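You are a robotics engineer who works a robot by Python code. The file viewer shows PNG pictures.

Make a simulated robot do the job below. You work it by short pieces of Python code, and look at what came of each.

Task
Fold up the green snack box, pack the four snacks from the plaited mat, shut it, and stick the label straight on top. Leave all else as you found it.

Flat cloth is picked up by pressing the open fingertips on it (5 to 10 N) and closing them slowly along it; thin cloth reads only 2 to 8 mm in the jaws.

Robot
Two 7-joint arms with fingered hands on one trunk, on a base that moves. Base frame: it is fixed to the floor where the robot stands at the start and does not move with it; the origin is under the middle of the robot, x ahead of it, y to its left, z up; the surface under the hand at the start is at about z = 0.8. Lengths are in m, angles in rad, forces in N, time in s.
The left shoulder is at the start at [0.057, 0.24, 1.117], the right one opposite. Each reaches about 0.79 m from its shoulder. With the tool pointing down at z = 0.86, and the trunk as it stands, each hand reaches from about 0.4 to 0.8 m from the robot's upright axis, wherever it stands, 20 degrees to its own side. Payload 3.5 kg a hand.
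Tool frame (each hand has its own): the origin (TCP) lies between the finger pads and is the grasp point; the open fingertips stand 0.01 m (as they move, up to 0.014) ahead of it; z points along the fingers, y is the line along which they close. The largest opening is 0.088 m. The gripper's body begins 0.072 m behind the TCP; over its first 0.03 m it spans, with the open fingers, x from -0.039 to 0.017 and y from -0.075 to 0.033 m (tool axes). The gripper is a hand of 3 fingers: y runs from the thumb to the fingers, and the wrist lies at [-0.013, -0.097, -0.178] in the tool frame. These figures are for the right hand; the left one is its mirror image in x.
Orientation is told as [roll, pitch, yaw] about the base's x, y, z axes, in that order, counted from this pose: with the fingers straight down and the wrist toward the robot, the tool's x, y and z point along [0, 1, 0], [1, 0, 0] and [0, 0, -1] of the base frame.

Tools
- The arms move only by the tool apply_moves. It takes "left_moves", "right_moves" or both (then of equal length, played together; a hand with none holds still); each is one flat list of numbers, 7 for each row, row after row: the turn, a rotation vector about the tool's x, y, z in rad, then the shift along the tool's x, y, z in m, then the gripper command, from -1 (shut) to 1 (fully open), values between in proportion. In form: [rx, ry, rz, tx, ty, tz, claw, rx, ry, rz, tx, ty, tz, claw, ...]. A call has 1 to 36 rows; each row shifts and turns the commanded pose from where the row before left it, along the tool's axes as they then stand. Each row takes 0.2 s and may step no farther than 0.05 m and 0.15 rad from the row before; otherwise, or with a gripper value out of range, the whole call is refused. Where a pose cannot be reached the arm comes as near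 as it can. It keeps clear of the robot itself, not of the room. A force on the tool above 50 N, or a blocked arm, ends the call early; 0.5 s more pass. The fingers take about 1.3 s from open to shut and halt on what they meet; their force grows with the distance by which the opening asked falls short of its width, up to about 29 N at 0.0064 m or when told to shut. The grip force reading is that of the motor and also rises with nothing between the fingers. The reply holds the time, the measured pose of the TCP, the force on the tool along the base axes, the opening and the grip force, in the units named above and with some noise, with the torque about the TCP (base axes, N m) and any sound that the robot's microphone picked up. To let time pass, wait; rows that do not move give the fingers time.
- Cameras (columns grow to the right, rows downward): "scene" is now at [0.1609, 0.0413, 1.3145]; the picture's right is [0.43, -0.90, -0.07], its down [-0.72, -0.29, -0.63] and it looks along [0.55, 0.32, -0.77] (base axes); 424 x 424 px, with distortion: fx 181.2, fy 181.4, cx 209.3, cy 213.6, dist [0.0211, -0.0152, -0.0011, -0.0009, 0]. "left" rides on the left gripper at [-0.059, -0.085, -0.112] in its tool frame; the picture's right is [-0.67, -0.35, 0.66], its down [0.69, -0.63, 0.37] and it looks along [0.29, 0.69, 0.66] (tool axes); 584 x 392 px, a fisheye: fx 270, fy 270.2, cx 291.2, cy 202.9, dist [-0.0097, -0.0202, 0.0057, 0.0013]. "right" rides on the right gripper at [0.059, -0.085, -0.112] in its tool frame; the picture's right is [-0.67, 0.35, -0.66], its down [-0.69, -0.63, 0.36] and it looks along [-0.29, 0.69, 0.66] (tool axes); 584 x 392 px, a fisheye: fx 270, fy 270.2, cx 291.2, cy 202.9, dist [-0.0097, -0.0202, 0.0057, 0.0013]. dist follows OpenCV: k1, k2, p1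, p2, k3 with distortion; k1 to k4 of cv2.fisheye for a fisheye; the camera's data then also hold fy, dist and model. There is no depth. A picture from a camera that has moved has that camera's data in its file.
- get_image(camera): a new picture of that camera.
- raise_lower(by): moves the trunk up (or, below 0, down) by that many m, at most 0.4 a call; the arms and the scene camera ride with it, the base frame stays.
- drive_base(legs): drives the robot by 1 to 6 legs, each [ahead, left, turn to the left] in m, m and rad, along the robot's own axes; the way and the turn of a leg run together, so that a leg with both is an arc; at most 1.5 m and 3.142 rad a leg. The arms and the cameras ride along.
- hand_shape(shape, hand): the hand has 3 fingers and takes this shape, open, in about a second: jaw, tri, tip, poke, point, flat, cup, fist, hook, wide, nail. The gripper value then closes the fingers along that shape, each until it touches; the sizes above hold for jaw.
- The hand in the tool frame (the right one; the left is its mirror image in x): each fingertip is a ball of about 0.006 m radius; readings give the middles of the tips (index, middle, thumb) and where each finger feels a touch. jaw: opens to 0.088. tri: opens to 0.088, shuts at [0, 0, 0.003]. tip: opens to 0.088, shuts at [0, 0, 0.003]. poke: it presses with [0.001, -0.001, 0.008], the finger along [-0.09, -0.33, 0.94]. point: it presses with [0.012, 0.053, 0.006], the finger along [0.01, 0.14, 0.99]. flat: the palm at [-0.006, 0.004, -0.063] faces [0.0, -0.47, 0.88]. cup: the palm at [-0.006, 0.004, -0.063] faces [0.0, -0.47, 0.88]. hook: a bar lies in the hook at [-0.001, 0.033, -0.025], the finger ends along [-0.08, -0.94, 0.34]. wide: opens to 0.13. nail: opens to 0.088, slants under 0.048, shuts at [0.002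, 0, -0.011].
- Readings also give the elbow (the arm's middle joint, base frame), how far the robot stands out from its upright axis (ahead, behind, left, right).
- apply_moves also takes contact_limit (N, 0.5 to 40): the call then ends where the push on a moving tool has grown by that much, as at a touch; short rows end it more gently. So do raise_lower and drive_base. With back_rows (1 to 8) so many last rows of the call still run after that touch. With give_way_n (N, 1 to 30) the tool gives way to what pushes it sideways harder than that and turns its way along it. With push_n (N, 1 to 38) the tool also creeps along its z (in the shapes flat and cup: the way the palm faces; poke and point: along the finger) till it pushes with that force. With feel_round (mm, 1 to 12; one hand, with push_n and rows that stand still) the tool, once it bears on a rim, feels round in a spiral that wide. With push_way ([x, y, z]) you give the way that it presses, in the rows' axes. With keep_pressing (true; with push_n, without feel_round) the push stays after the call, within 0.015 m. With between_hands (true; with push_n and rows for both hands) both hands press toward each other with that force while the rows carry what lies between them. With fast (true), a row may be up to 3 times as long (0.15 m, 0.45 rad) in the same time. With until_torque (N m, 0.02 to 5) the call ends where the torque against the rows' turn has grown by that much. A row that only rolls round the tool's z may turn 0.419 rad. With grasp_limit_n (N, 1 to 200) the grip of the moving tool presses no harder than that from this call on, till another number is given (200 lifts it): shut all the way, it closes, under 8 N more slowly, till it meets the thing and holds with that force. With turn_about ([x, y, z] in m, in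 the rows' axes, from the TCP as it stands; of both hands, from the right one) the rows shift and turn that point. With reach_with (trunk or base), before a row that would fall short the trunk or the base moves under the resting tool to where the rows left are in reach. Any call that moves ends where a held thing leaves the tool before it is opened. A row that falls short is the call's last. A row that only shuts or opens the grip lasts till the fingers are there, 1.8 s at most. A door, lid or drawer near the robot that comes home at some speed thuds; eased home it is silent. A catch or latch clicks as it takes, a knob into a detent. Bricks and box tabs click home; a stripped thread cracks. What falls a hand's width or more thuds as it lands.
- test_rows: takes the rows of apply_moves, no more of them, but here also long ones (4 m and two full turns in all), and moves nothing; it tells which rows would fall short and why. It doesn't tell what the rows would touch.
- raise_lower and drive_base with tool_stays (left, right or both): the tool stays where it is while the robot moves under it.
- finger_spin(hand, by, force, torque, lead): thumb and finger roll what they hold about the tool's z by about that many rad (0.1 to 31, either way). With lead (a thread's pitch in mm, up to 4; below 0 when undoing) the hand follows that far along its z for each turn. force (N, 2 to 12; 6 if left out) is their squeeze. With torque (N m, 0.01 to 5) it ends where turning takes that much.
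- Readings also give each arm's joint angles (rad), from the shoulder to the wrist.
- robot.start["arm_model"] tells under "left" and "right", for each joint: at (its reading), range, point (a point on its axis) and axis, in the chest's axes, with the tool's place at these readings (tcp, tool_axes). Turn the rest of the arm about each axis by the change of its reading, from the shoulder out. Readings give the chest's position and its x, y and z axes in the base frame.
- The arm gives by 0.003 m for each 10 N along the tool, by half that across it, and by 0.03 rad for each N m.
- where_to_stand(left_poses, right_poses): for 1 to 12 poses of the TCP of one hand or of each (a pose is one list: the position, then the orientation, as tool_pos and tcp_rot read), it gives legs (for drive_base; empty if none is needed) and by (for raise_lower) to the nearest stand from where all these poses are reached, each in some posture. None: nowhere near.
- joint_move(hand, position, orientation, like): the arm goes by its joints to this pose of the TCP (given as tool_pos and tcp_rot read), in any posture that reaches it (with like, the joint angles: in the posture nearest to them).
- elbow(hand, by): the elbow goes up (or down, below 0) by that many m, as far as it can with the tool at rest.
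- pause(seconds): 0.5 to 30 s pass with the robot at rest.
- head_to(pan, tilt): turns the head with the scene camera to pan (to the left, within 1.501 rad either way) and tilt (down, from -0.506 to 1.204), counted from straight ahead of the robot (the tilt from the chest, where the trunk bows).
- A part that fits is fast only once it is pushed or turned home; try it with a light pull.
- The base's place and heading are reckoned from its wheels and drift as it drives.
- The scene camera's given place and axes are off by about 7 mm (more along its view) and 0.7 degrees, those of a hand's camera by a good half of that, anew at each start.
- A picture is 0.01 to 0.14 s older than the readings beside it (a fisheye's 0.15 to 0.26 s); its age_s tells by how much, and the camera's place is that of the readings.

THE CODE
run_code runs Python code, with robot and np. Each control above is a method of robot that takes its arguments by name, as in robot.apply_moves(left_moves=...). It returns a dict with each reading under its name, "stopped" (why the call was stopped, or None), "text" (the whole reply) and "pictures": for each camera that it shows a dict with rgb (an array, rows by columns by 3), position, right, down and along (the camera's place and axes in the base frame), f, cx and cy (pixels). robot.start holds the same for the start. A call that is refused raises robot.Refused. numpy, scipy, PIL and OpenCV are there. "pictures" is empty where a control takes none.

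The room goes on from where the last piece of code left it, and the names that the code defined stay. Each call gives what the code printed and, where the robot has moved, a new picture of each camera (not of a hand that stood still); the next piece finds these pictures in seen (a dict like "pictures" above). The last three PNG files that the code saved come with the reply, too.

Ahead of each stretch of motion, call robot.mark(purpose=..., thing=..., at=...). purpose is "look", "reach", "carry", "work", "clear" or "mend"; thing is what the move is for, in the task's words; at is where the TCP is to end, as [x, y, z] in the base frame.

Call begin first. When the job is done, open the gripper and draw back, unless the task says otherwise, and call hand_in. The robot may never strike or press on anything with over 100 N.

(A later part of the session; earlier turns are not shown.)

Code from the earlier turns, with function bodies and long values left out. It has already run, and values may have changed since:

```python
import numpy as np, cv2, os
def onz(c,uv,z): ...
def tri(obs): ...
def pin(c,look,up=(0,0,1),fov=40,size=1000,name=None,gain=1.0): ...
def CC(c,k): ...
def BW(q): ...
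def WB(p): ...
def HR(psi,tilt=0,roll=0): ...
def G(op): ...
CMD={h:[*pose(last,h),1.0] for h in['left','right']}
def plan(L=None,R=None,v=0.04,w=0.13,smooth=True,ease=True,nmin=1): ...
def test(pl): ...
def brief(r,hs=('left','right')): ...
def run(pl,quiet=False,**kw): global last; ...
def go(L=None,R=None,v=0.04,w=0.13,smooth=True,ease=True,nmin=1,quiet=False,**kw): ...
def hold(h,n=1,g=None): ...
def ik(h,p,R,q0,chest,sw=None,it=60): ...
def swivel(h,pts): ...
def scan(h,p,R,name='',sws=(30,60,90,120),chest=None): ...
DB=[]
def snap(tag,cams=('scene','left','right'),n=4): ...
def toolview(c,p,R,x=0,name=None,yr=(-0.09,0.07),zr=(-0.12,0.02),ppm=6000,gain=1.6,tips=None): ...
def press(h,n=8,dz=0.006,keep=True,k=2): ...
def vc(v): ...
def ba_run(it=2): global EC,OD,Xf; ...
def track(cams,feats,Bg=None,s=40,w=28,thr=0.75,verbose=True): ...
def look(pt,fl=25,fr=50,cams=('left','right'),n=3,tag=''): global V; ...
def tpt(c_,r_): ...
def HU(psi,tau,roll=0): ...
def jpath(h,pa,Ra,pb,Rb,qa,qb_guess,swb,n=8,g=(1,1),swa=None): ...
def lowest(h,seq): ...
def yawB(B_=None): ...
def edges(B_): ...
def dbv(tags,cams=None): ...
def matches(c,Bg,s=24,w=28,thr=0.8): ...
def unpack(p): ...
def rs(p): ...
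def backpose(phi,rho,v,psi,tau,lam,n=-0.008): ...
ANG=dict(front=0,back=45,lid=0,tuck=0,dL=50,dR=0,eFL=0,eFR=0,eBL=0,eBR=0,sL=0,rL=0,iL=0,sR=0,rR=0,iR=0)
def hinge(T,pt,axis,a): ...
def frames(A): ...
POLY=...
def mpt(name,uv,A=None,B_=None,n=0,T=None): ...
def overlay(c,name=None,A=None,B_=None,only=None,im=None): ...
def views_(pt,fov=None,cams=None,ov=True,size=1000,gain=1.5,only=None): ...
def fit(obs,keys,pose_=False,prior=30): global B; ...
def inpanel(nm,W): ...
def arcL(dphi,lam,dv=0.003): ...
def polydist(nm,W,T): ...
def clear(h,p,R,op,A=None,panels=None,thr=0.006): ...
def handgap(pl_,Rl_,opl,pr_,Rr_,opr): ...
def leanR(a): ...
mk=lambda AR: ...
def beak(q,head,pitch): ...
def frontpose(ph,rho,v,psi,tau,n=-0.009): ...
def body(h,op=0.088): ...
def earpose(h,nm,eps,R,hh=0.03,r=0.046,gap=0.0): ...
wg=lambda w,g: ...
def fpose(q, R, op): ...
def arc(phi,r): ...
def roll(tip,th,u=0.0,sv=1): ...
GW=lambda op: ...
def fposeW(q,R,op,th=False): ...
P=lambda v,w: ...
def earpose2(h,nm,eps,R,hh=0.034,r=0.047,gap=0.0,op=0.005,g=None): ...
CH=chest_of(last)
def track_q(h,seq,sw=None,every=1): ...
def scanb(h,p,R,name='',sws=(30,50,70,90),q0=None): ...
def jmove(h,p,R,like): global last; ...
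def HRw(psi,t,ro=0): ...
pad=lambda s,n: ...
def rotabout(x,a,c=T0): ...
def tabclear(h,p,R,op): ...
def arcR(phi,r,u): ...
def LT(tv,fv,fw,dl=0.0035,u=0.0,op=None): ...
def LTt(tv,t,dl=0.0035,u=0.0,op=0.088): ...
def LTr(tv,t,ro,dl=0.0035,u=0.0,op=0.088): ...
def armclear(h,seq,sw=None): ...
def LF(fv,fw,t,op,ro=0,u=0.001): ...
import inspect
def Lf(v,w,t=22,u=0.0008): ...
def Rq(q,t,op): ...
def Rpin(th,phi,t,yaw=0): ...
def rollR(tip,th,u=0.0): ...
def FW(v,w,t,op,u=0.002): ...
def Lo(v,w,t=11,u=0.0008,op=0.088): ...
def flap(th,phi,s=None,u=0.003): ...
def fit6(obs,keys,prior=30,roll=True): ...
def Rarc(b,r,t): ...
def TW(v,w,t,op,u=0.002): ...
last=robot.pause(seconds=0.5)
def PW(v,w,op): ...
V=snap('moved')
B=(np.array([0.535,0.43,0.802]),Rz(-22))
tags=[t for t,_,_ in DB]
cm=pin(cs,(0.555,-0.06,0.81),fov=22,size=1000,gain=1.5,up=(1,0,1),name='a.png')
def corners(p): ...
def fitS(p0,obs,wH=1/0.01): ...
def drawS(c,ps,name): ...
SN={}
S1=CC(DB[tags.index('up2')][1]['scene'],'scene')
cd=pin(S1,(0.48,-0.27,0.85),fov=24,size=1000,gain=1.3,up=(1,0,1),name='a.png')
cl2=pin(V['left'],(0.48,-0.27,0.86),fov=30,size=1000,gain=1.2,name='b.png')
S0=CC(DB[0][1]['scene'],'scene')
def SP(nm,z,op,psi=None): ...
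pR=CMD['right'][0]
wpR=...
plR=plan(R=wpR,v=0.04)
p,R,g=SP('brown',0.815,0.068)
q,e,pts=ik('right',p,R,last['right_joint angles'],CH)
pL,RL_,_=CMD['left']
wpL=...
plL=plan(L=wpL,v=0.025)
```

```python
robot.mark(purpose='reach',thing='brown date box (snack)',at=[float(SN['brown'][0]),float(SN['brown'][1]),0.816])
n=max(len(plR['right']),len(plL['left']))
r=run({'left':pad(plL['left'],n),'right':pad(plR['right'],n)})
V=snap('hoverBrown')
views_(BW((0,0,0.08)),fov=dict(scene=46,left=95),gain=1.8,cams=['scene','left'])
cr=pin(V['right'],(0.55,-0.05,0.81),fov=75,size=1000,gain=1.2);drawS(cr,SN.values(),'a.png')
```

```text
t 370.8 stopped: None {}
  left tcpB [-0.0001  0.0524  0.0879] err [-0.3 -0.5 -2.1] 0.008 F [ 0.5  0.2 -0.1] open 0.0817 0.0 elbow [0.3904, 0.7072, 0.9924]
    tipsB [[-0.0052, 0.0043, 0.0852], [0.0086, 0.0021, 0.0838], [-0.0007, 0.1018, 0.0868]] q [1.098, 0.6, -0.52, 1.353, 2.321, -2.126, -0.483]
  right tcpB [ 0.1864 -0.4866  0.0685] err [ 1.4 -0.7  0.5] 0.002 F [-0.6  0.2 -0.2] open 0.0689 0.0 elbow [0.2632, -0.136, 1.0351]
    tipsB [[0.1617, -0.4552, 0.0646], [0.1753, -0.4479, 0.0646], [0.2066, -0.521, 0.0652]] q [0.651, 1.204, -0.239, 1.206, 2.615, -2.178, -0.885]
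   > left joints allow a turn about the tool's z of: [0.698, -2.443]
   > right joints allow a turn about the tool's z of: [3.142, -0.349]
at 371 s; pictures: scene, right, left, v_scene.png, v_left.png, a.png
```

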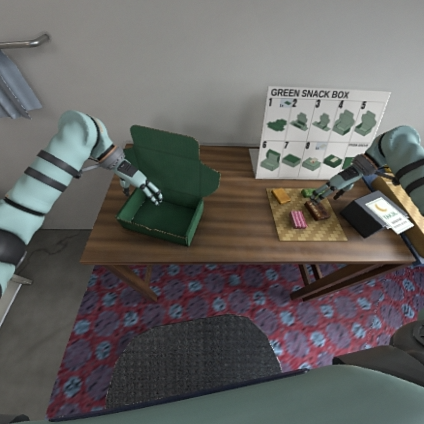

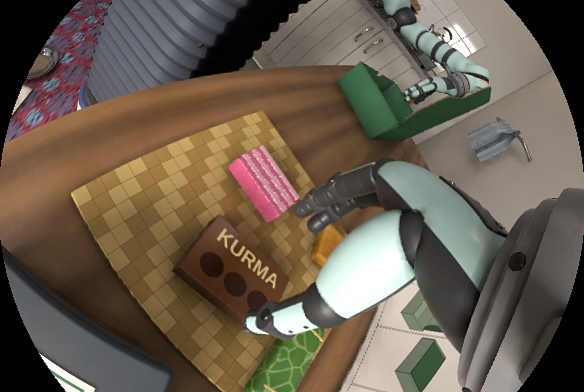

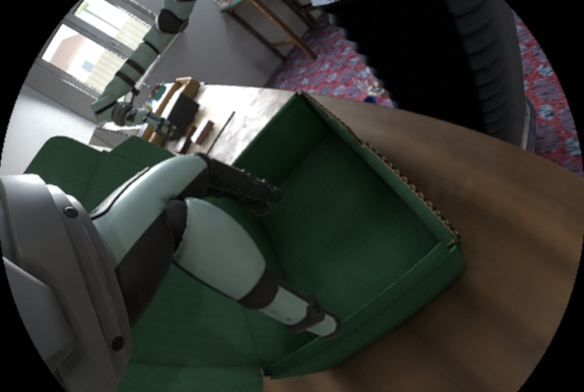

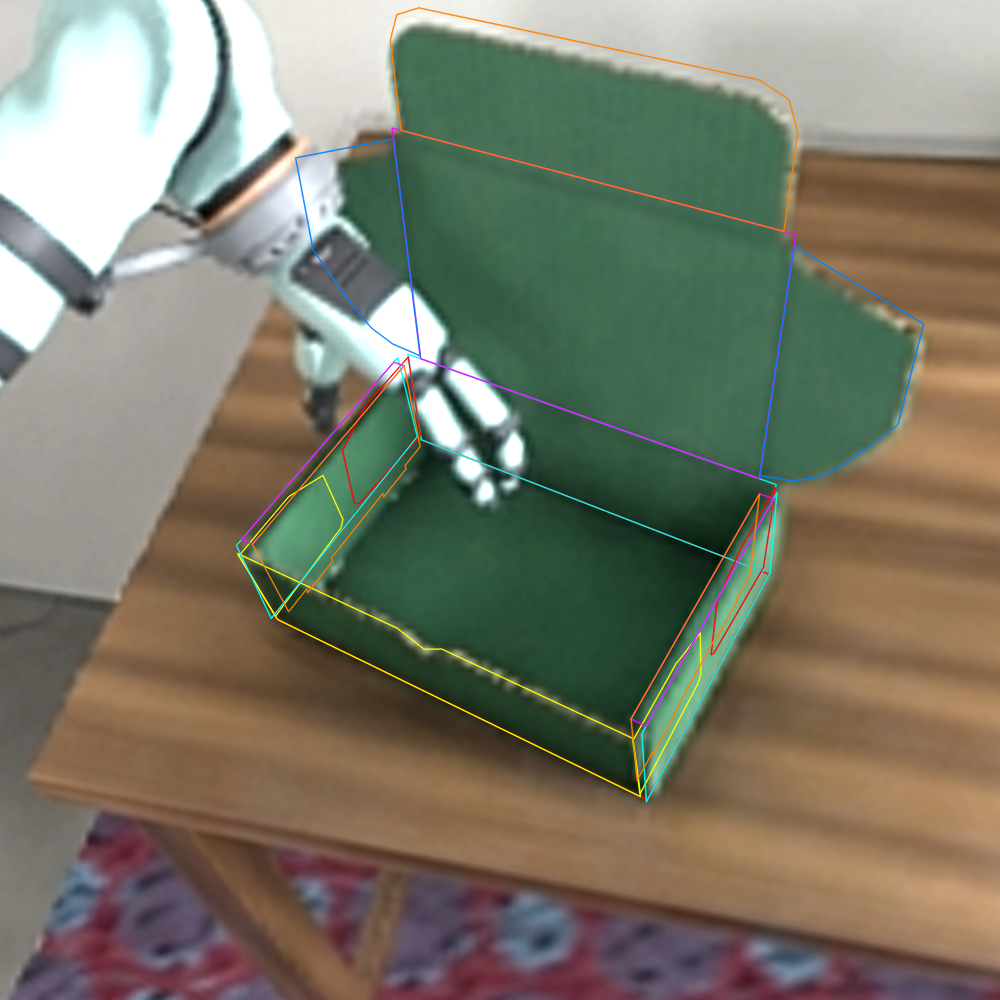

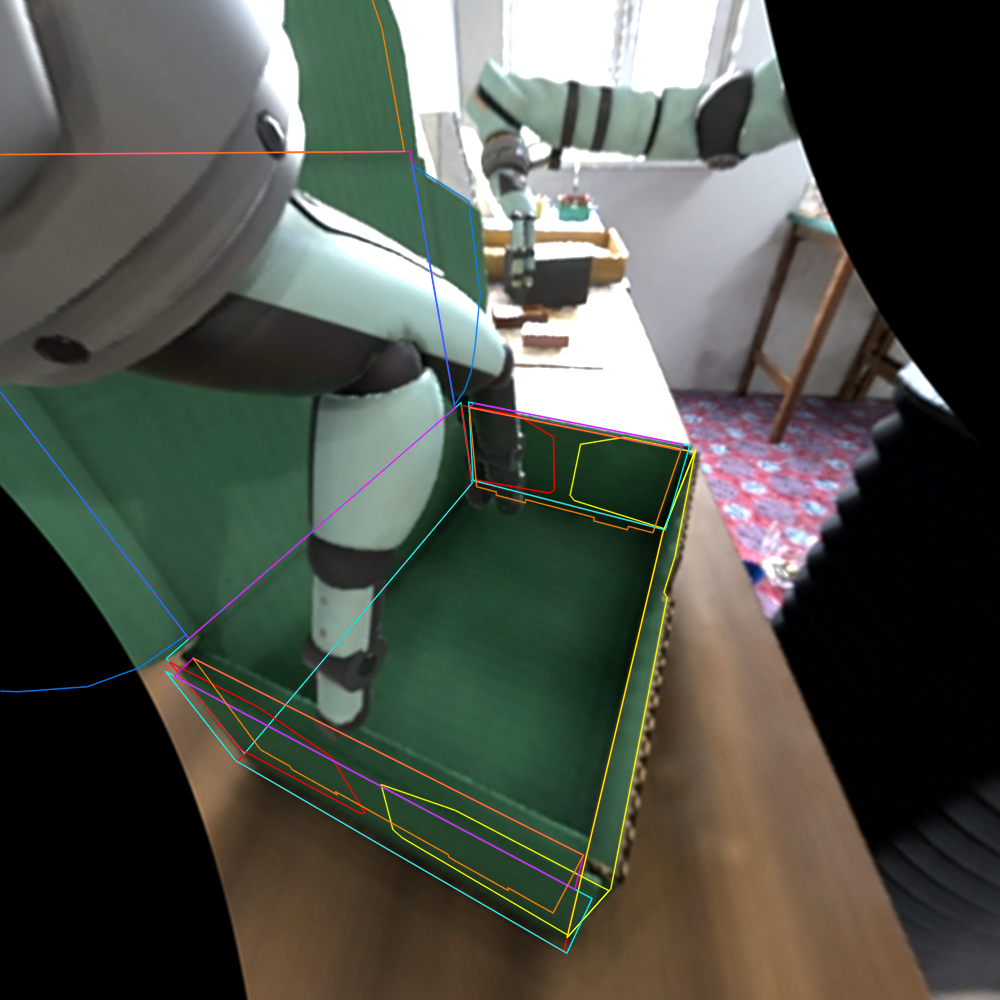

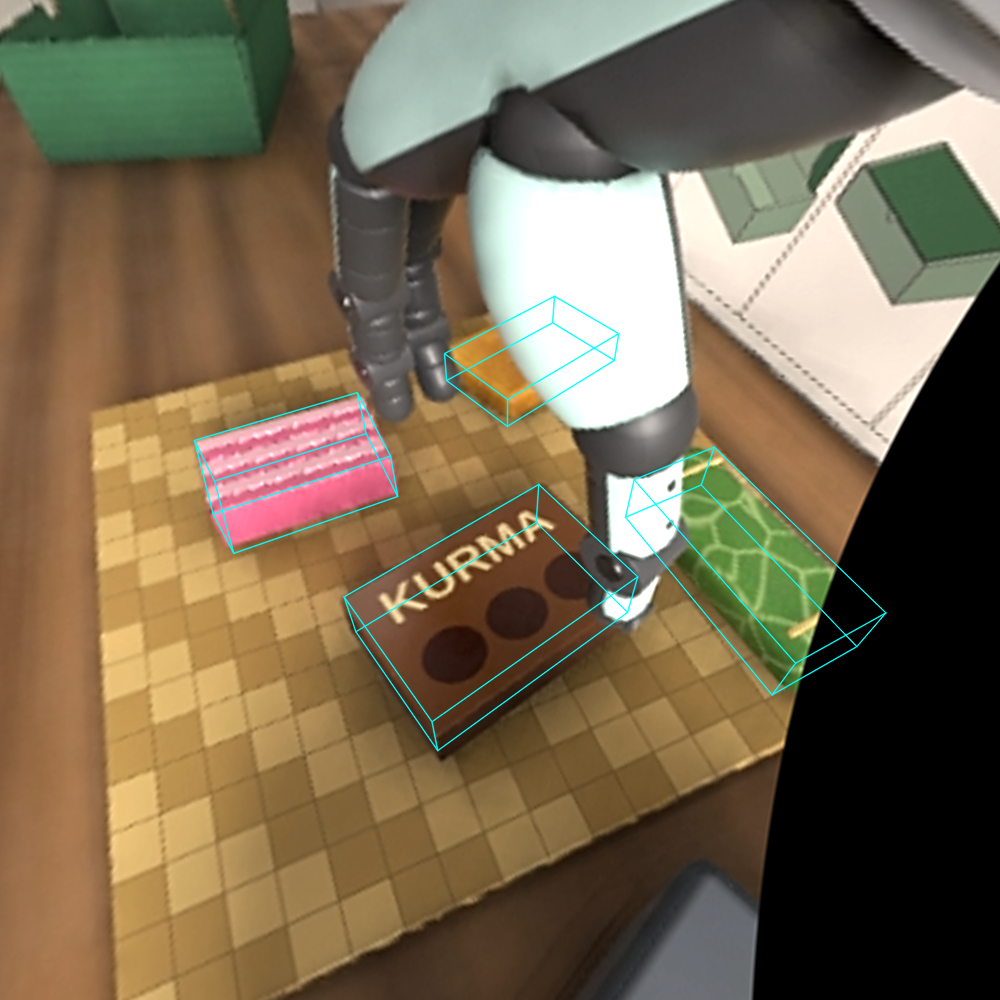

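```python
for zm in(0.803,0.806):
  ZM=zm
  pb=fitS(SN['brown'],[(cm,0,(505,466)),(cm,1,(632,435)),(cm,2,(765,627)),(cm,3,(633,662)),(cm,7,(617,697)),(cm,4,(489,497)),(cr,3,(343,600)),(cr,2,(437,735)),(cr,6,(441,760)),(cr,0,(545,483)),(cr,7,(351,628)),(cr,3,(343,600)),(cr,2,(437,735))],wH=30)
  pp=fitS(SN['pink'],[(cm,0,(335,580)),(cm,1,(458,570)),(cm,2,(527,764)),(cm,3,(397,778)),(cm,7,(380,812)),(cm,6,(503,802)),(cr,3,(195,441)),(cr,0,(362,392)),(cr,2,(216,513)),(cr,1,(396,458)),(cr,6,(233,549)),(cr,5,(398,492))],wH=30)
SN['brown']=pb;SN['pink']=pp
obs=[('left','rL',(-0.067,0.182),(588,840)),('left','front',(-0.135,0.1065),(618,878)),('left','rL',(0.067,0.182),(197,649)),('left','front',(-0.135,-0.1065),(697,452)),('scene','front',(-0.135,-0.1065),(637,738)),('scene','front',(-0.135,0.1065),(243,553)),('scene','base',(-0.071,-0.111),(653,797)),('scene','sR',(0.071,-0.175),(782,497)),('scene','lid',(0.2705,-0.098),(788,243)),('scene','dR',(0.222,-0.154),(922,333))]
fit(obs,['lid','front'],pose_=True);print(POLY['dR'],POLY['tuck'],POLY['lid']);brief(last,('left',))
drawS(cr,SN.values(),'a.png')
```

```text
[ 0.5267 -0.0879  5.9355  0.0737  0.0487  0.0175] [1.5 0.9 2.2 2.8 3.2 2.2 0.7 0.5 0.7 1.1 1.6 0.7 0.5]
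[ 0.4955 -0.0031 -5.2828  0.0597  0.0365  0.02  ] [0.4 1.5 0.6 1.8 2.  1.7 0.9 0.3 0.3 1.  1.1 1.5]
[ 0.5265 -0.0878  6.3417  0.0734  0.0489  0.0148] [1.1 0.9 2.1 3.  1.2 1.3 0.4 0.5 1.5 1.6 1.  0.4 0.5]
[ 0.4954 -0.0031 -5.5365  0.0599  0.0373  0.0171] [0.5 1.5 1.1 1.5 0.8 0.4 0.8 0.2 0.7 0.6 0.9 1.2]
{'lid': np.float64(0.6), 'front': np.float64(84.8)} [0.558 0.43  0.802] -24.37 res mm [ 1.7  0.8  1.2  3.3  1.3  2.   2.7  2.4  3.6 18.8]
[(0.137, -0.098), (0.141, -0.114), (0.149, -0.126), (0.162, -0.136), (0.193, -0.154), (0.246, -0.154), (0.265, -0.098)] [(0.2705, -0.093), (0.313, -0.093), (0.325, -0.088), (0.33, -0.076), (0.33, 0.076), (0.325, 0.088), (0.313, 0.093), (0.2705, 0.093)] [(0.135, -0.098), (0.2705, -0.098), (0.2705, 0.098), (0.135, 0.098)]
t 370.8 stopped: None {}
  left tcpB [-0.001   0.0548  0.0879] err [-0.3 -0.5 -2.1] 0.008 F [ 0.5  0.2 -0.1] open 0.0817 0.0 elbow [0.3904, 0.7072, 0.9924]
    tipsB [[-0.0061, 0.0067, 0.0852], [0.0077, 0.0045, 0.0838], [-0.0014, 0.1042, 0.0868]] q [1.098, 0.6, -0.52, 1.353, 2.321, -2.126, -0.483]
   > left joints allow a turn about the tool's z of: [0.698, -2.443]
   > right joints allow a turn about the tool's z of: [3.142, -0.349]
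at 371 s; pictures: a.png
```

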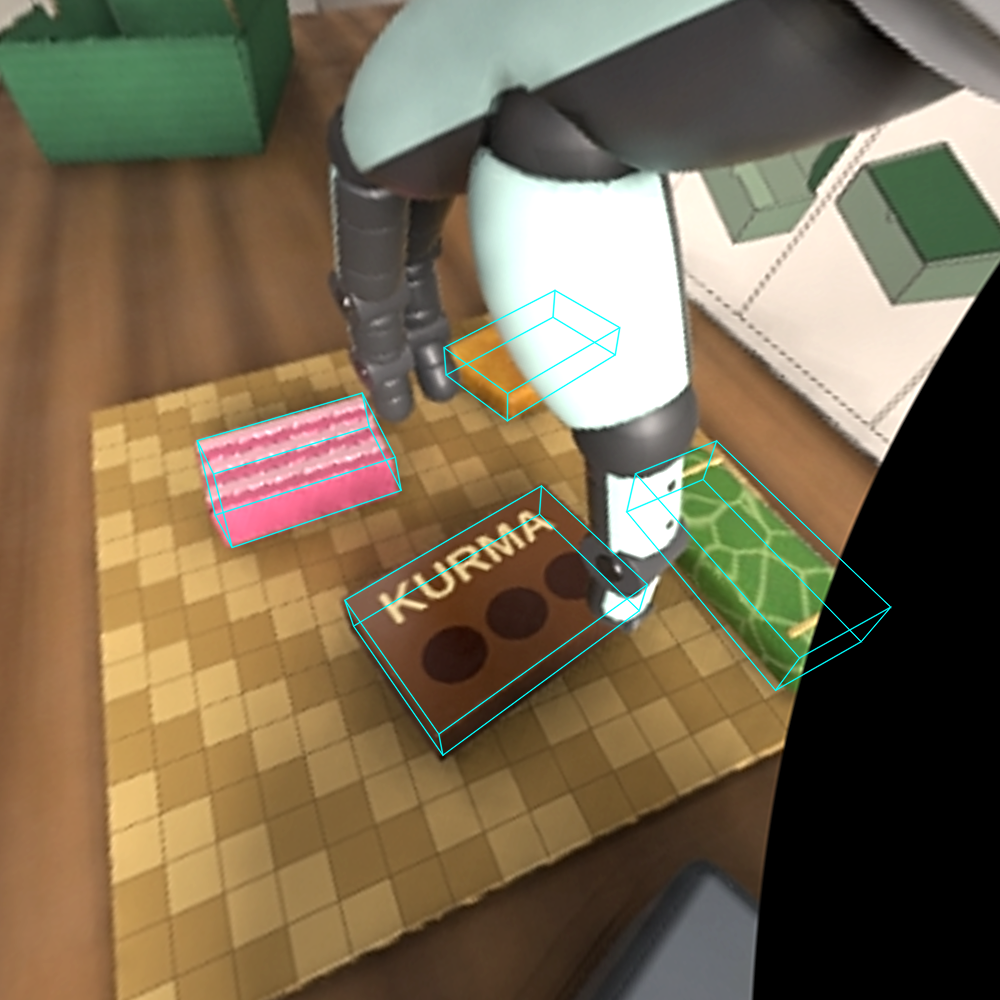

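```python
ZM=0.8045;SN['brown'][5]=0.016;SN['pink'][5]=0.0185
Rl=HR(-90,0)
Lp=[(BW((0,0.0540,w)),Rl,1.0) for w in(0.084,0.079,0.075,0.072,0.070,0.070)]
Rr=plan(R=[SP('brown',0.823,0.068)],v=0.012)['right']
n=max(len(Lp),len(Rr));r=run({'left':pad(Lp,n),'right':pad(Rr,n)})
r=run({'right':[SP('brown',0.819,0.068),SP('brown',0.8160,0.068)]},contact_limit=3)
r=run({'right':hold('right',1,-1)},grasp_limit_n=7)
```

```text
t 372.5 stopped: None {}
  left tcpB [-0.0012  0.0545  0.0713] err [-0.9  0.9  1.3] 0.007 F [ 0.7 -1.5  7.2] open 0.0822 0.0 elbow [0.387, 0.7035, 0.9827]
    tipsB [[-0.0065, 0.0064, 0.0681], [0.0073, 0.0042, 0.0667], [-0.0001, 0.1055, 0.0708]] q [1.075, 0.579, -0.52, 1.335, 2.274, -2.11, -0.52]
  right tcpB [ 0.183  -0.4866  0.0201] err [-1.6 -0.8 -0.9] 0.006 F [-0.1 -1.  -0.6] open 0.0689 0.1 elbow [0.2646, -0.1277, 1.0053]
    tipsB [[0.1584, -0.4552, 0.0164], [0.172, -0.4479, 0.0164], [0.2031, -0.521, 0.0166]] q [0.613, 1.117, -0.225, 1.141, 2.496, -2.129, -0.991]
   > left_touch: [-, -, [0.0015, -0.0516, 0.0045]]
   > left joints allow a turn about the tool's z of: [0.873, -2.618]
   > right joints allow a turn about the tool's z of: [3.142, -2.793]
t 373.4 stopped: None {}
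  right tcpB [ 0.1834 -0.486   0.0134] err [-1.  -0.5 -0.6] 0.005 F [-0.4 -0.3 -0.4] open 0.0689 0.0 elbow [0.2647, -0.124, 1.0024]
    tipsB [[0.1588, -0.4547, 0.0097], [0.1724, -0.4473, 0.0096], [0.2035, -0.5205, 0.0099]] q [0.611, 1.105, -0.223, 1.131, 2.478, -2.124, -1.007]
   > left_touch: [-, -, [0.0004, -0.05, 0.0051]]
   > right joints allow a turn about the tool's z of: [3.142, -2.793]
t 374.9 stopped: None {}
  right tcpB [ 0.1833 -0.4861  0.0135] err [-1.1 -0.5 -0.5] 0.005 F [-0.3 -0.3 -0.8] open 0.0518 0.0 elbow [0.2647, -0.124, 1.0024]
    tipsB [[0.1638, -0.4614, 0.009], [0.1768, -0.4561, 0.0108], [0.1999, -0.5149, 0.0105]] q [0.609, 1.105, -0.223, 1.131, 2.478, -2.124, -1.007]
   > left_mean force: [1.66, 1.21, 8.27]
   > left_touch: [-, -, [-0.0003, -0.0483, 0.0049]]
   > right_mean force: [-0.06, 0.03, 0.23]
   > right joints allow a turn about the tool's z of: [3.142, -2.793]
at 375 s; pictures: scene, right, left
```

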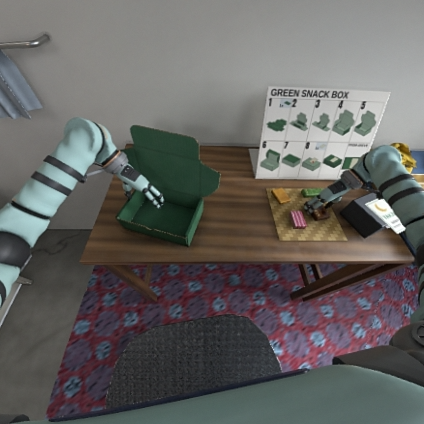

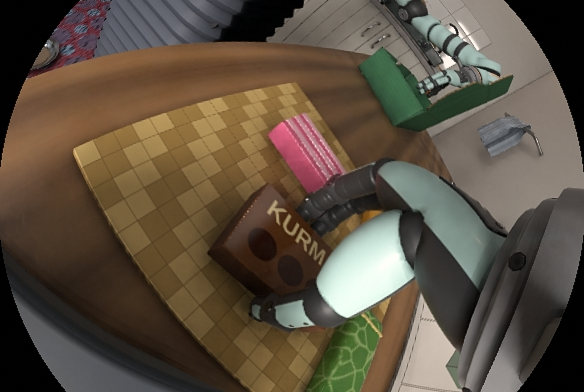

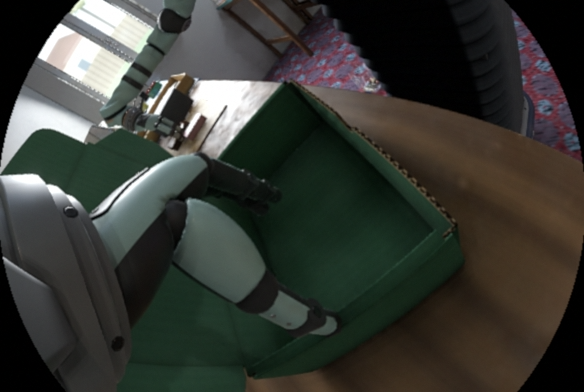

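```python
r=run({'left':[(BW((0,0.0530,w)),Rl,1.0) for w in(0.068,0.0665,0.0665)],'right':hold('right',3,-1)})
```

```text
t 377.7 stopped: None {}
  left tcpB [0.0015 0.0554 0.0697] err [2.4 1.5 3.2] 0.013 F [-0.5  2.5 12.2] open 0.0775 0.2 elbow [0.3895, 0.7, 0.9835]
    tipsB [[-0.0036, 0.0073, 0.0661], [0.0102, 0.0051, 0.0647], [0.0013, 0.1044, 0.0699]] q [1.077, 0.574, -0.522, 1.328, 2.264, -2.11, -0.524]
  right tcpB [ 0.1829 -0.4862  0.0136] err [-1.5 -0.5 -0.4] 0.003 F [ 0.3 -0.7  0.4] open 0.0448 7.0 elbow [0.2647, -0.124, 1.0024]
    tipsB [[0.1652, -0.4652, 0.0104], [0.1766, -0.4582, 0.0114], [0.1981, -0.5131, 0.0116]] q [0.611, 1.105, -0.223, 1.129, 2.478, -2.124, -1.009]
   > left_touch: [-, -, [0.0001, -0.0479, 0.0046]]
   > right_touch: [[0.0049, 0.0242, 0.0021], [-0.0092, 0.0235, 0.0039], [-0.0004, -0.0265, 0.002]]
   > left joints allow a turn about the tool's z of: [1.047, -2.967]
   > right joints allow a turn about the tool's z of: [3.142, -2.793]
at 378 s; pictures: scene, right
```

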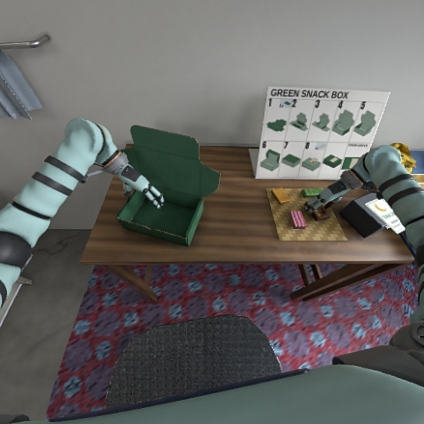

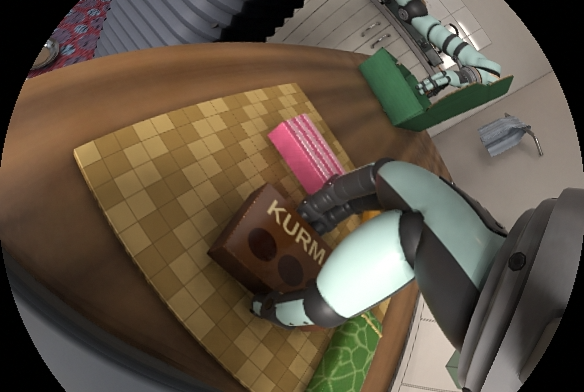

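```python
ANG.update(back=85,lid=0,front=85.5)
gR=-1.0
def PB(u,v,w,psi,g): return (BW((u,v,w)),HR(psi,0),g)
p0,R0_,_=CMD['right']
wpR=[(p0+[0,0,0.03],R0_,gR),(np.array([0.50,0.03,0.915]),HRw(75,0),gR),(np.array([0.48,0.25,0.93]),HRw(25,0),gR),PB(-0.024,0.0,0.105,8,gR),PB(-0.023,0.040,0.085,0,gR),PB(-0.023,0.042,0.05,0,gR)]
plR=plan(R=wpR,v=0.04,w=0.14);test(plR);track_q('right',plR['right'],every=4)
print([clear('right',p,R,0.05,thr=0.008) for p,R,g in plR['right']])
pL,RL_,_=CMD['left']
wpL=[(pL+[0,0,0.03],RL_,1.0),(BW((0.0,0.13,0.135)),HR(-60,0,-8),G(0.07)),(BW((0.02,0.22,0.15)),HR(0,0,-20),G(0.04))]
plL=plan(L=wpL,v=0.035);test(plL);track_q('left',plL['left'],every=4);print([clear('left',p,R,0.07,thr=0.01) for p,R,g in plL['left']])
```

```text
every row is in reach
right fingertips at the last pose, as now bent (base frame): [[0.582, 0.471, 0.848], [0.577, 0.457, 0.848], [0.527, 0.49, 0.849]]
0 [ 0.184 -0.485  0.03 ] e0.000 [ 0.63  1.13 -0.24  1.13  2.51 -2.15 -0.98] wr [ 0.55 -0.18  1.01] elb [ 0.27 -0.13  1.01]
4 [ 0.114 -0.391  0.112] e0.000 [ 0.44  1.29 -0.11  1.81  2.35 -1.64 -0.42] wr [ 0.49 -0.07  1.09] elb [ 0.22 -0.16  1.04]
8 [ 0.042 -0.273  0.126] e0.000 [ 0.67  1.27 -0.4   2.31  1.65 -1.38  0.69] wr [0.42 0.09 1.11] elb [ 0.26 -0.14  1.05]
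12 [-0.014 -0.14   0.126] e0.000 [ 1.25  0.79 -0.99  2.3   1.48 -2.1   2.07] wr [0.4  0.27 1.11] elb [ 0.4  -0.01  1.04]
16 [-0.024  0.012  0.102] e0.000 [ 1.57  0.23 -1.23  1.58  1.63 -2.34  2.73] wr [0.44 0.47 1.08] elb [0.44 0.18 1.07]
19 [-0.023  0.042  0.05 ] e0.000 [ 1.52  0.07 -1.28  1.31  1.47 -2.22  2.69] wr [0.46 0.51 1.03] elb [0.42 0.22 1.05]
[[], [], [], [], [], [], [], [], [], [], [], [], [], [], [], [], [], [], [], []]
every row is in reach
left fingertips at the last pose, as now bent (base frame): [[0.709, 0.598, 0.948], [0.716, 0.608, 0.942], [0.623, 0.643, 0.949]]
0 [0.    0.053 0.08 ] e0.000 [ 1.09  0.58 -0.52  1.33  2.29 -2.11 -0.51] wr [0.63 0.56 1.06] elb [0.39 0.7  0.99]
4 [-0.001  0.113  0.131] e0.000 [ 1.13  0.74 -0.48  1.32  2.32 -2.02 -0.23] wr [0.64 0.63 1.11] elb [0.39 0.74 1.02]
8 [0.005 0.168 0.143] e0.000 [ 1.08  0.85 -0.42  1.31  2.19 -1.82  0.  ] wr [0.63 0.69 1.11] elb [0.37 0.77 1.03]
12 [0.014 0.208 0.149] e0.000 [ 1.02  0.93 -0.39  1.36  2.   -1.59  0.32] wr [0.62 0.73 1.12] elb [0.35 0.8  1.03]
15 [0.02 0.22 0.15] e0.000 [ 1.    0.96 -0.4   1.39  1.89 -1.5   0.51] wr [0.61 0.73 1.11] elb [0.34 0.8  1.03]
[['thumb/rL 8', 'thumb/iL 9'], [], [], [], [], [], [], [], [], [], [], [], [], [], [], []]
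at 380 s; pictures: scene
```

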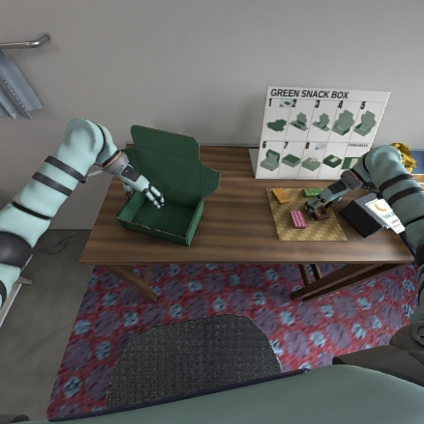

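```python
robot.mark(purpose='carry',thing='brown date box (snack)',at=[float(x) for x in BW((-0.023,0.042,0.0115))])
n=max(len(plR['right']),len(plL['left']))
r=run({'left':pad(plL['left'],n),'right':pad(plR['right'],n)})
V=snap('overBox1')
views_(BW((0,0,0.04)),fov=dict(scene=40,left=70,right=90),gain=1.8)
```

```text
t 385.3 stopped: None {}
  left tcpB [0.0196 0.2214 0.1473] err [ 0.2  1.4 -2.7] 0.011 F [-0.2  0.  -0.2] open 0.039 0.1 elbow [0.3446, 0.8026, 1.0272]
    tipsB [[0.0458, 0.2155, 0.1458], [0.0456, 0.2286, 0.1415], [-0.0068, 0.2209, 0.1443]] q [0.99, 0.951, -0.372, 1.398, 1.892, -1.524, 0.511]
  right tcpB [-0.0218  0.0431  0.0501] err [1.5 0.5 0.1] 0.004 F [ 0.5  0.8 -0.7] open 0.0443 7.1 elbow [0.4212, 0.2186, 1.0559]
    tipsB [[0.0052, 0.0473, 0.0475], [0.0057, 0.0335, 0.0472], [-0.0531, 0.0432, 0.047]] q [1.55, 0.079, -1.309, 1.326, 1.499, -2.208, 2.712]
   > right_touch: [[0.0047, 0.0236, 0.0044], [-0.01, 0.0229, 0.0033], [0.0005, -0.0262, 0.0033]]
   > left joints allow a turn about the tool's z of: [1.047, -2.269]
   > right joints allow a turn about the tool's z of: [0.349, -2.967]
at 385 s; pictures: scene, right, left, v_scene.png, v_left.png, v_right.png
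```

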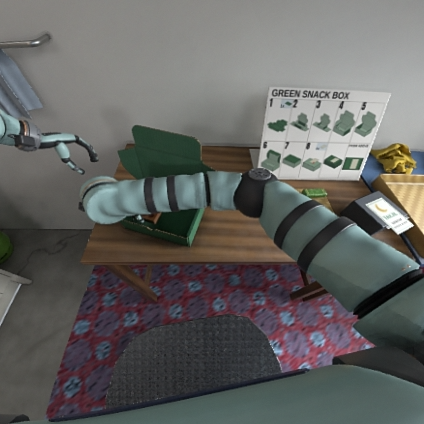

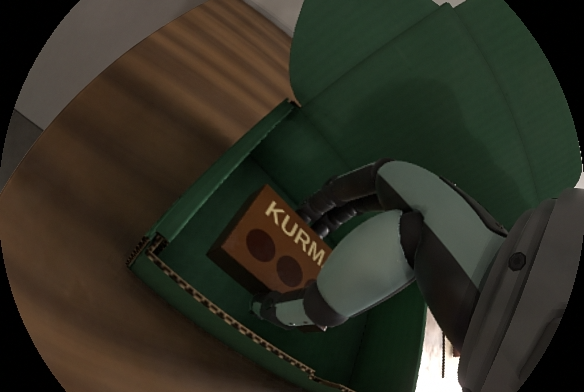

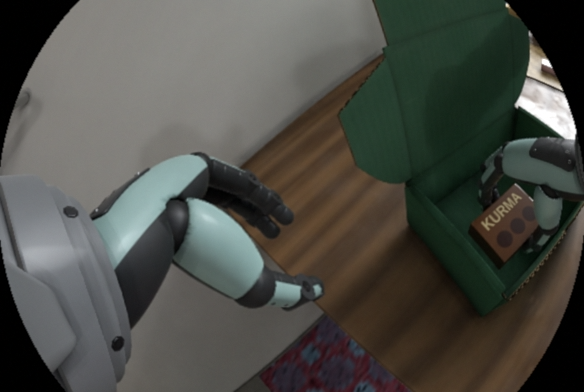

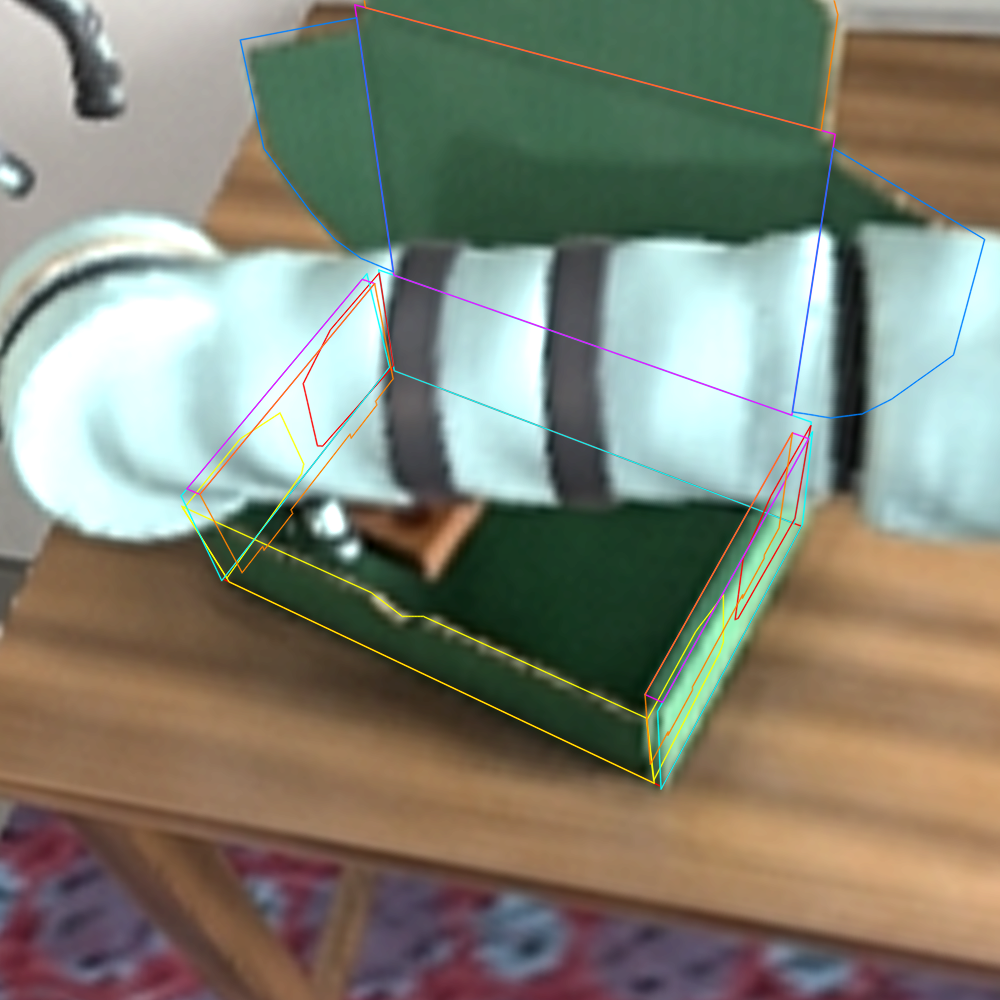

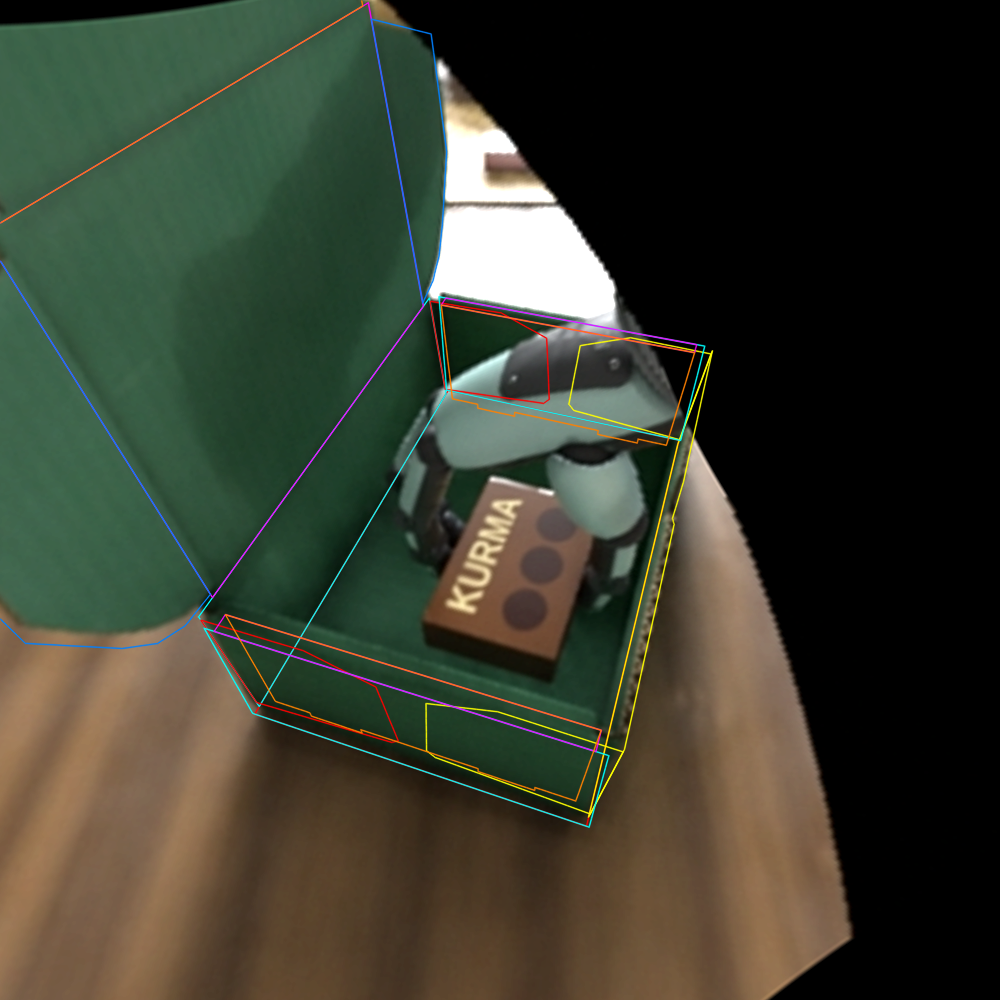

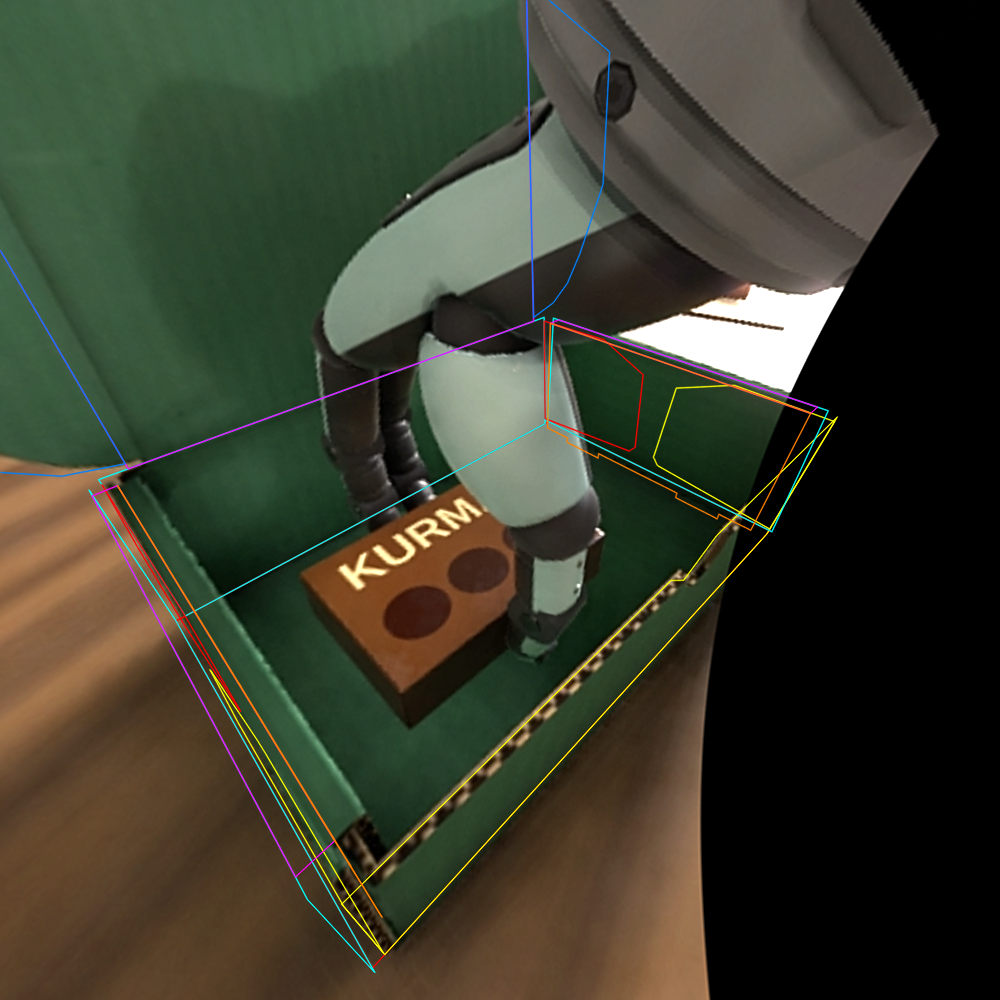

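```python
r=run({'right':[PB(-0.023,0.042,w,0,gR) for w in(0.036,0.022,0.016)]},quiet=True)
r=run({'right':[PB(-0.023,0.042,w,0,gR) for w in(0.013,0.0105,0.008)]},contact_limit=2.5)
print(WB(CMD['right'][0]))
robot.mark(purpose='clear',thing='brown date box (snack)',at=[float(x) for x in BW((-0.023,0.03,0.09))])
r=run({'right':hold('right',1,GW(0.062))})
wpR=[PB(-0.021,0.042,0.045,0,GW(0.062)),PB(-0.022,0.02,0.09,2,GW(0.062)),(np.array([0.49,0.24,0.925]),HRw(-10,0),GW(0.058)),(np.array([0.54,0.02,0.92]),HRw(-5,0),GW(0.056)),SP('green',0.865,0.056)]
plR=plan(R=wpR,v=0.04,w=0.14);test(plR);track_q('right',plR['right'],every=4);print([clear('right',p,R,0.06,thr=0.008) for p,R,g in plR['right']])
```

```text
t 387.4 stopped: stopped in row 3 (right hand): the force on the tool changed by as much as was asked; the commanded pose now lies on the row's line, as far along as the tool got {}
  right tcpB [-0.0215  0.0424  0.0112] err [0. 0. 0.] 0.0 F [-0.1 -0.4  0.6] open 0.0444 6.0 elbow [0.4153, 0.2236, 1.0366]
    tipsB [[0.0055, 0.0466, 0.0086], [0.006, 0.0328, 0.0083], [-0.0528, 0.0425, 0.0081]] q [1.487, 0.047, -1.353, 1.265, 1.384, -2.108, 2.66]
   > right_touch: [[0.0049, 0.0228, 0.0034], [-0.0105, 0.0236, 0.0038], [-0.0003, -0.0271, 0.0025]]
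   > right joints allow a turn about the tool's z of: [0.349, -2.793]
   > stopped in row 3 (right hand): the force on the tool changed by as much as was asked; the commanded pose now lies on the row's line, as far along as the tool got
[-0.0215  0.0424  0.0112]
t 388.6 stopped: None {}
  right tcpB [-0.0216  0.0424  0.0109] err [-0.1  0.  -0.3] 0.0 F [ 0.6 -0.1  0.1] open 0.0626 0.1 elbow [0.4153, 0.2236, 1.0366]
    tipsB [[0.0155, 0.0473, 0.0072], [0.0145, 0.0321, 0.008], [-0.0599, 0.0422, 0.0084]] q [1.485, 0.047, -1.354, 1.265, 1.382, -2.107, 2.66]
   > left_mean force: [0.29, 0.17, 0.18]
   > right_mean force: [0.04, -0.17, 0.56]
   > right joints allow a turn about the tool's z of: [0.349, -2.793]
every row is in reach
right fingertips at the last pose, as now bent (base frame): [[0.638, -0.109, 0.86], [0.636, -0.124, 0.861], [0.563, -0.109, 0.861]]
0 [-0.021  0.042  0.027] e0.000 [ 1.51  0.05 -1.33  1.27  1.41 -2.13  2.66] wr [0.46 0.51 1.01] elb [0.42 0.22 1.04]
4 [-0.016 -0.06   0.112] e0.000 [ 1.55  0.46 -1.26  1.91  1.75 -2.4   2.86] wr [0.42 0.4  1.09] elb [0.45 0.11 1.09]
8 [ 0.02  -0.208  0.123] e0.000 [ 1.27  0.97 -1.05  2.38  1.62 -2.27  2.52] wr [0.39 0.24 1.1 ] elb [ 0.38 -0.05  1.07]
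12 [ 0.109 -0.332  0.121] e0.000 [ 0.8   1.44 -0.63  2.32  1.37 -1.6   1.71] wr [0.42 0.08 1.1 ] elb [ 0.26 -0.15  1.1 ]
16 [ 0.214 -0.438  0.094] e0.000 [ 0.56  1.59 -0.52  1.89  1.41 -1.03  1.01] wr [ 0.47 -0.06  1.07] elb [ 0.21 -0.17  1.12]
19 [ 0.263 -0.475  0.063] e0.000 [ 0.58  1.48 -0.54  1.61  1.48 -0.94  0.7 ] wr [ 0.5  -0.12  1.04] elb [ 0.22 -0.16  1.09]
[[], [], [], [], [], [], [], [], [], [], [], [], [], [], [], [], [], [], [], []]
at 389 s; pictures: scene, right
```

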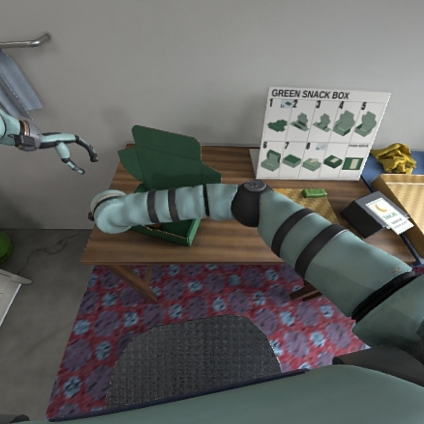

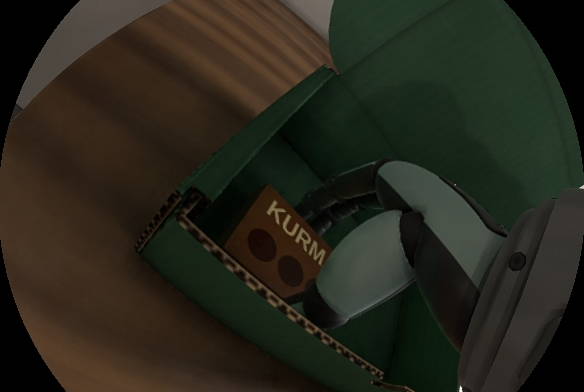

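```python
wpR=[PB(-0.021,0.042,0.045,0,GW(0.062)),PB(-0.022,0.02,0.09,8,GW(0.062)),(np.array([0.49,0.24,0.925]),HRw(2,0),GW(0.058)),(np.array([0.54,0.02,0.92]),HRw(0,0),GW(0.056)),SP('green',0.865,0.056)]
robot.mark(purpose='reach',thing='green leaf parcel (snack)',at=[float(SN['green'][0]),float(SN['green'][1]),0.815])
r=go(R=wpR,v=0.04,w=0.14)
V=snap('hoverGreen')
cr2=pin(V['right'],(0.60,-0.08,0.81),fov=70,size=1000,gain=1.2);drawS(cr2,[SN['green'],SN['orange']],'a.png')
cb=pin(V['right'],(0.72,-0.17,0.87),fov=70,size=1000,gain=1.0,name='b.png')
views_(BW((0,0,0.04)),fov=dict(scene=40),gain=1.8,cams=['scene'])
```

```text
t 393.1 stopped: None {}
  right tcpB [ 0.2628 -0.476   0.0633] err [-0.7 -0.6  0.3] 0.006 F [-0.1  0.6 -0.1] open 0.0577 0.1 elbow [0.2254, -0.1647, 1.1151]
    tipsB [[0.2926, -0.459, 0.059], [0.2977, -0.4717, 0.06], [0.2301, -0.4884, 0.0599]] q [0.665, 1.545, -0.696, 1.627, 1.499, -0.859, 0.705]
   > right joints allow a turn about the tool's z of: [1.745, -1.571]
at 393 s; pictures: scene, right, a.png, b.png, v_scene.png
```

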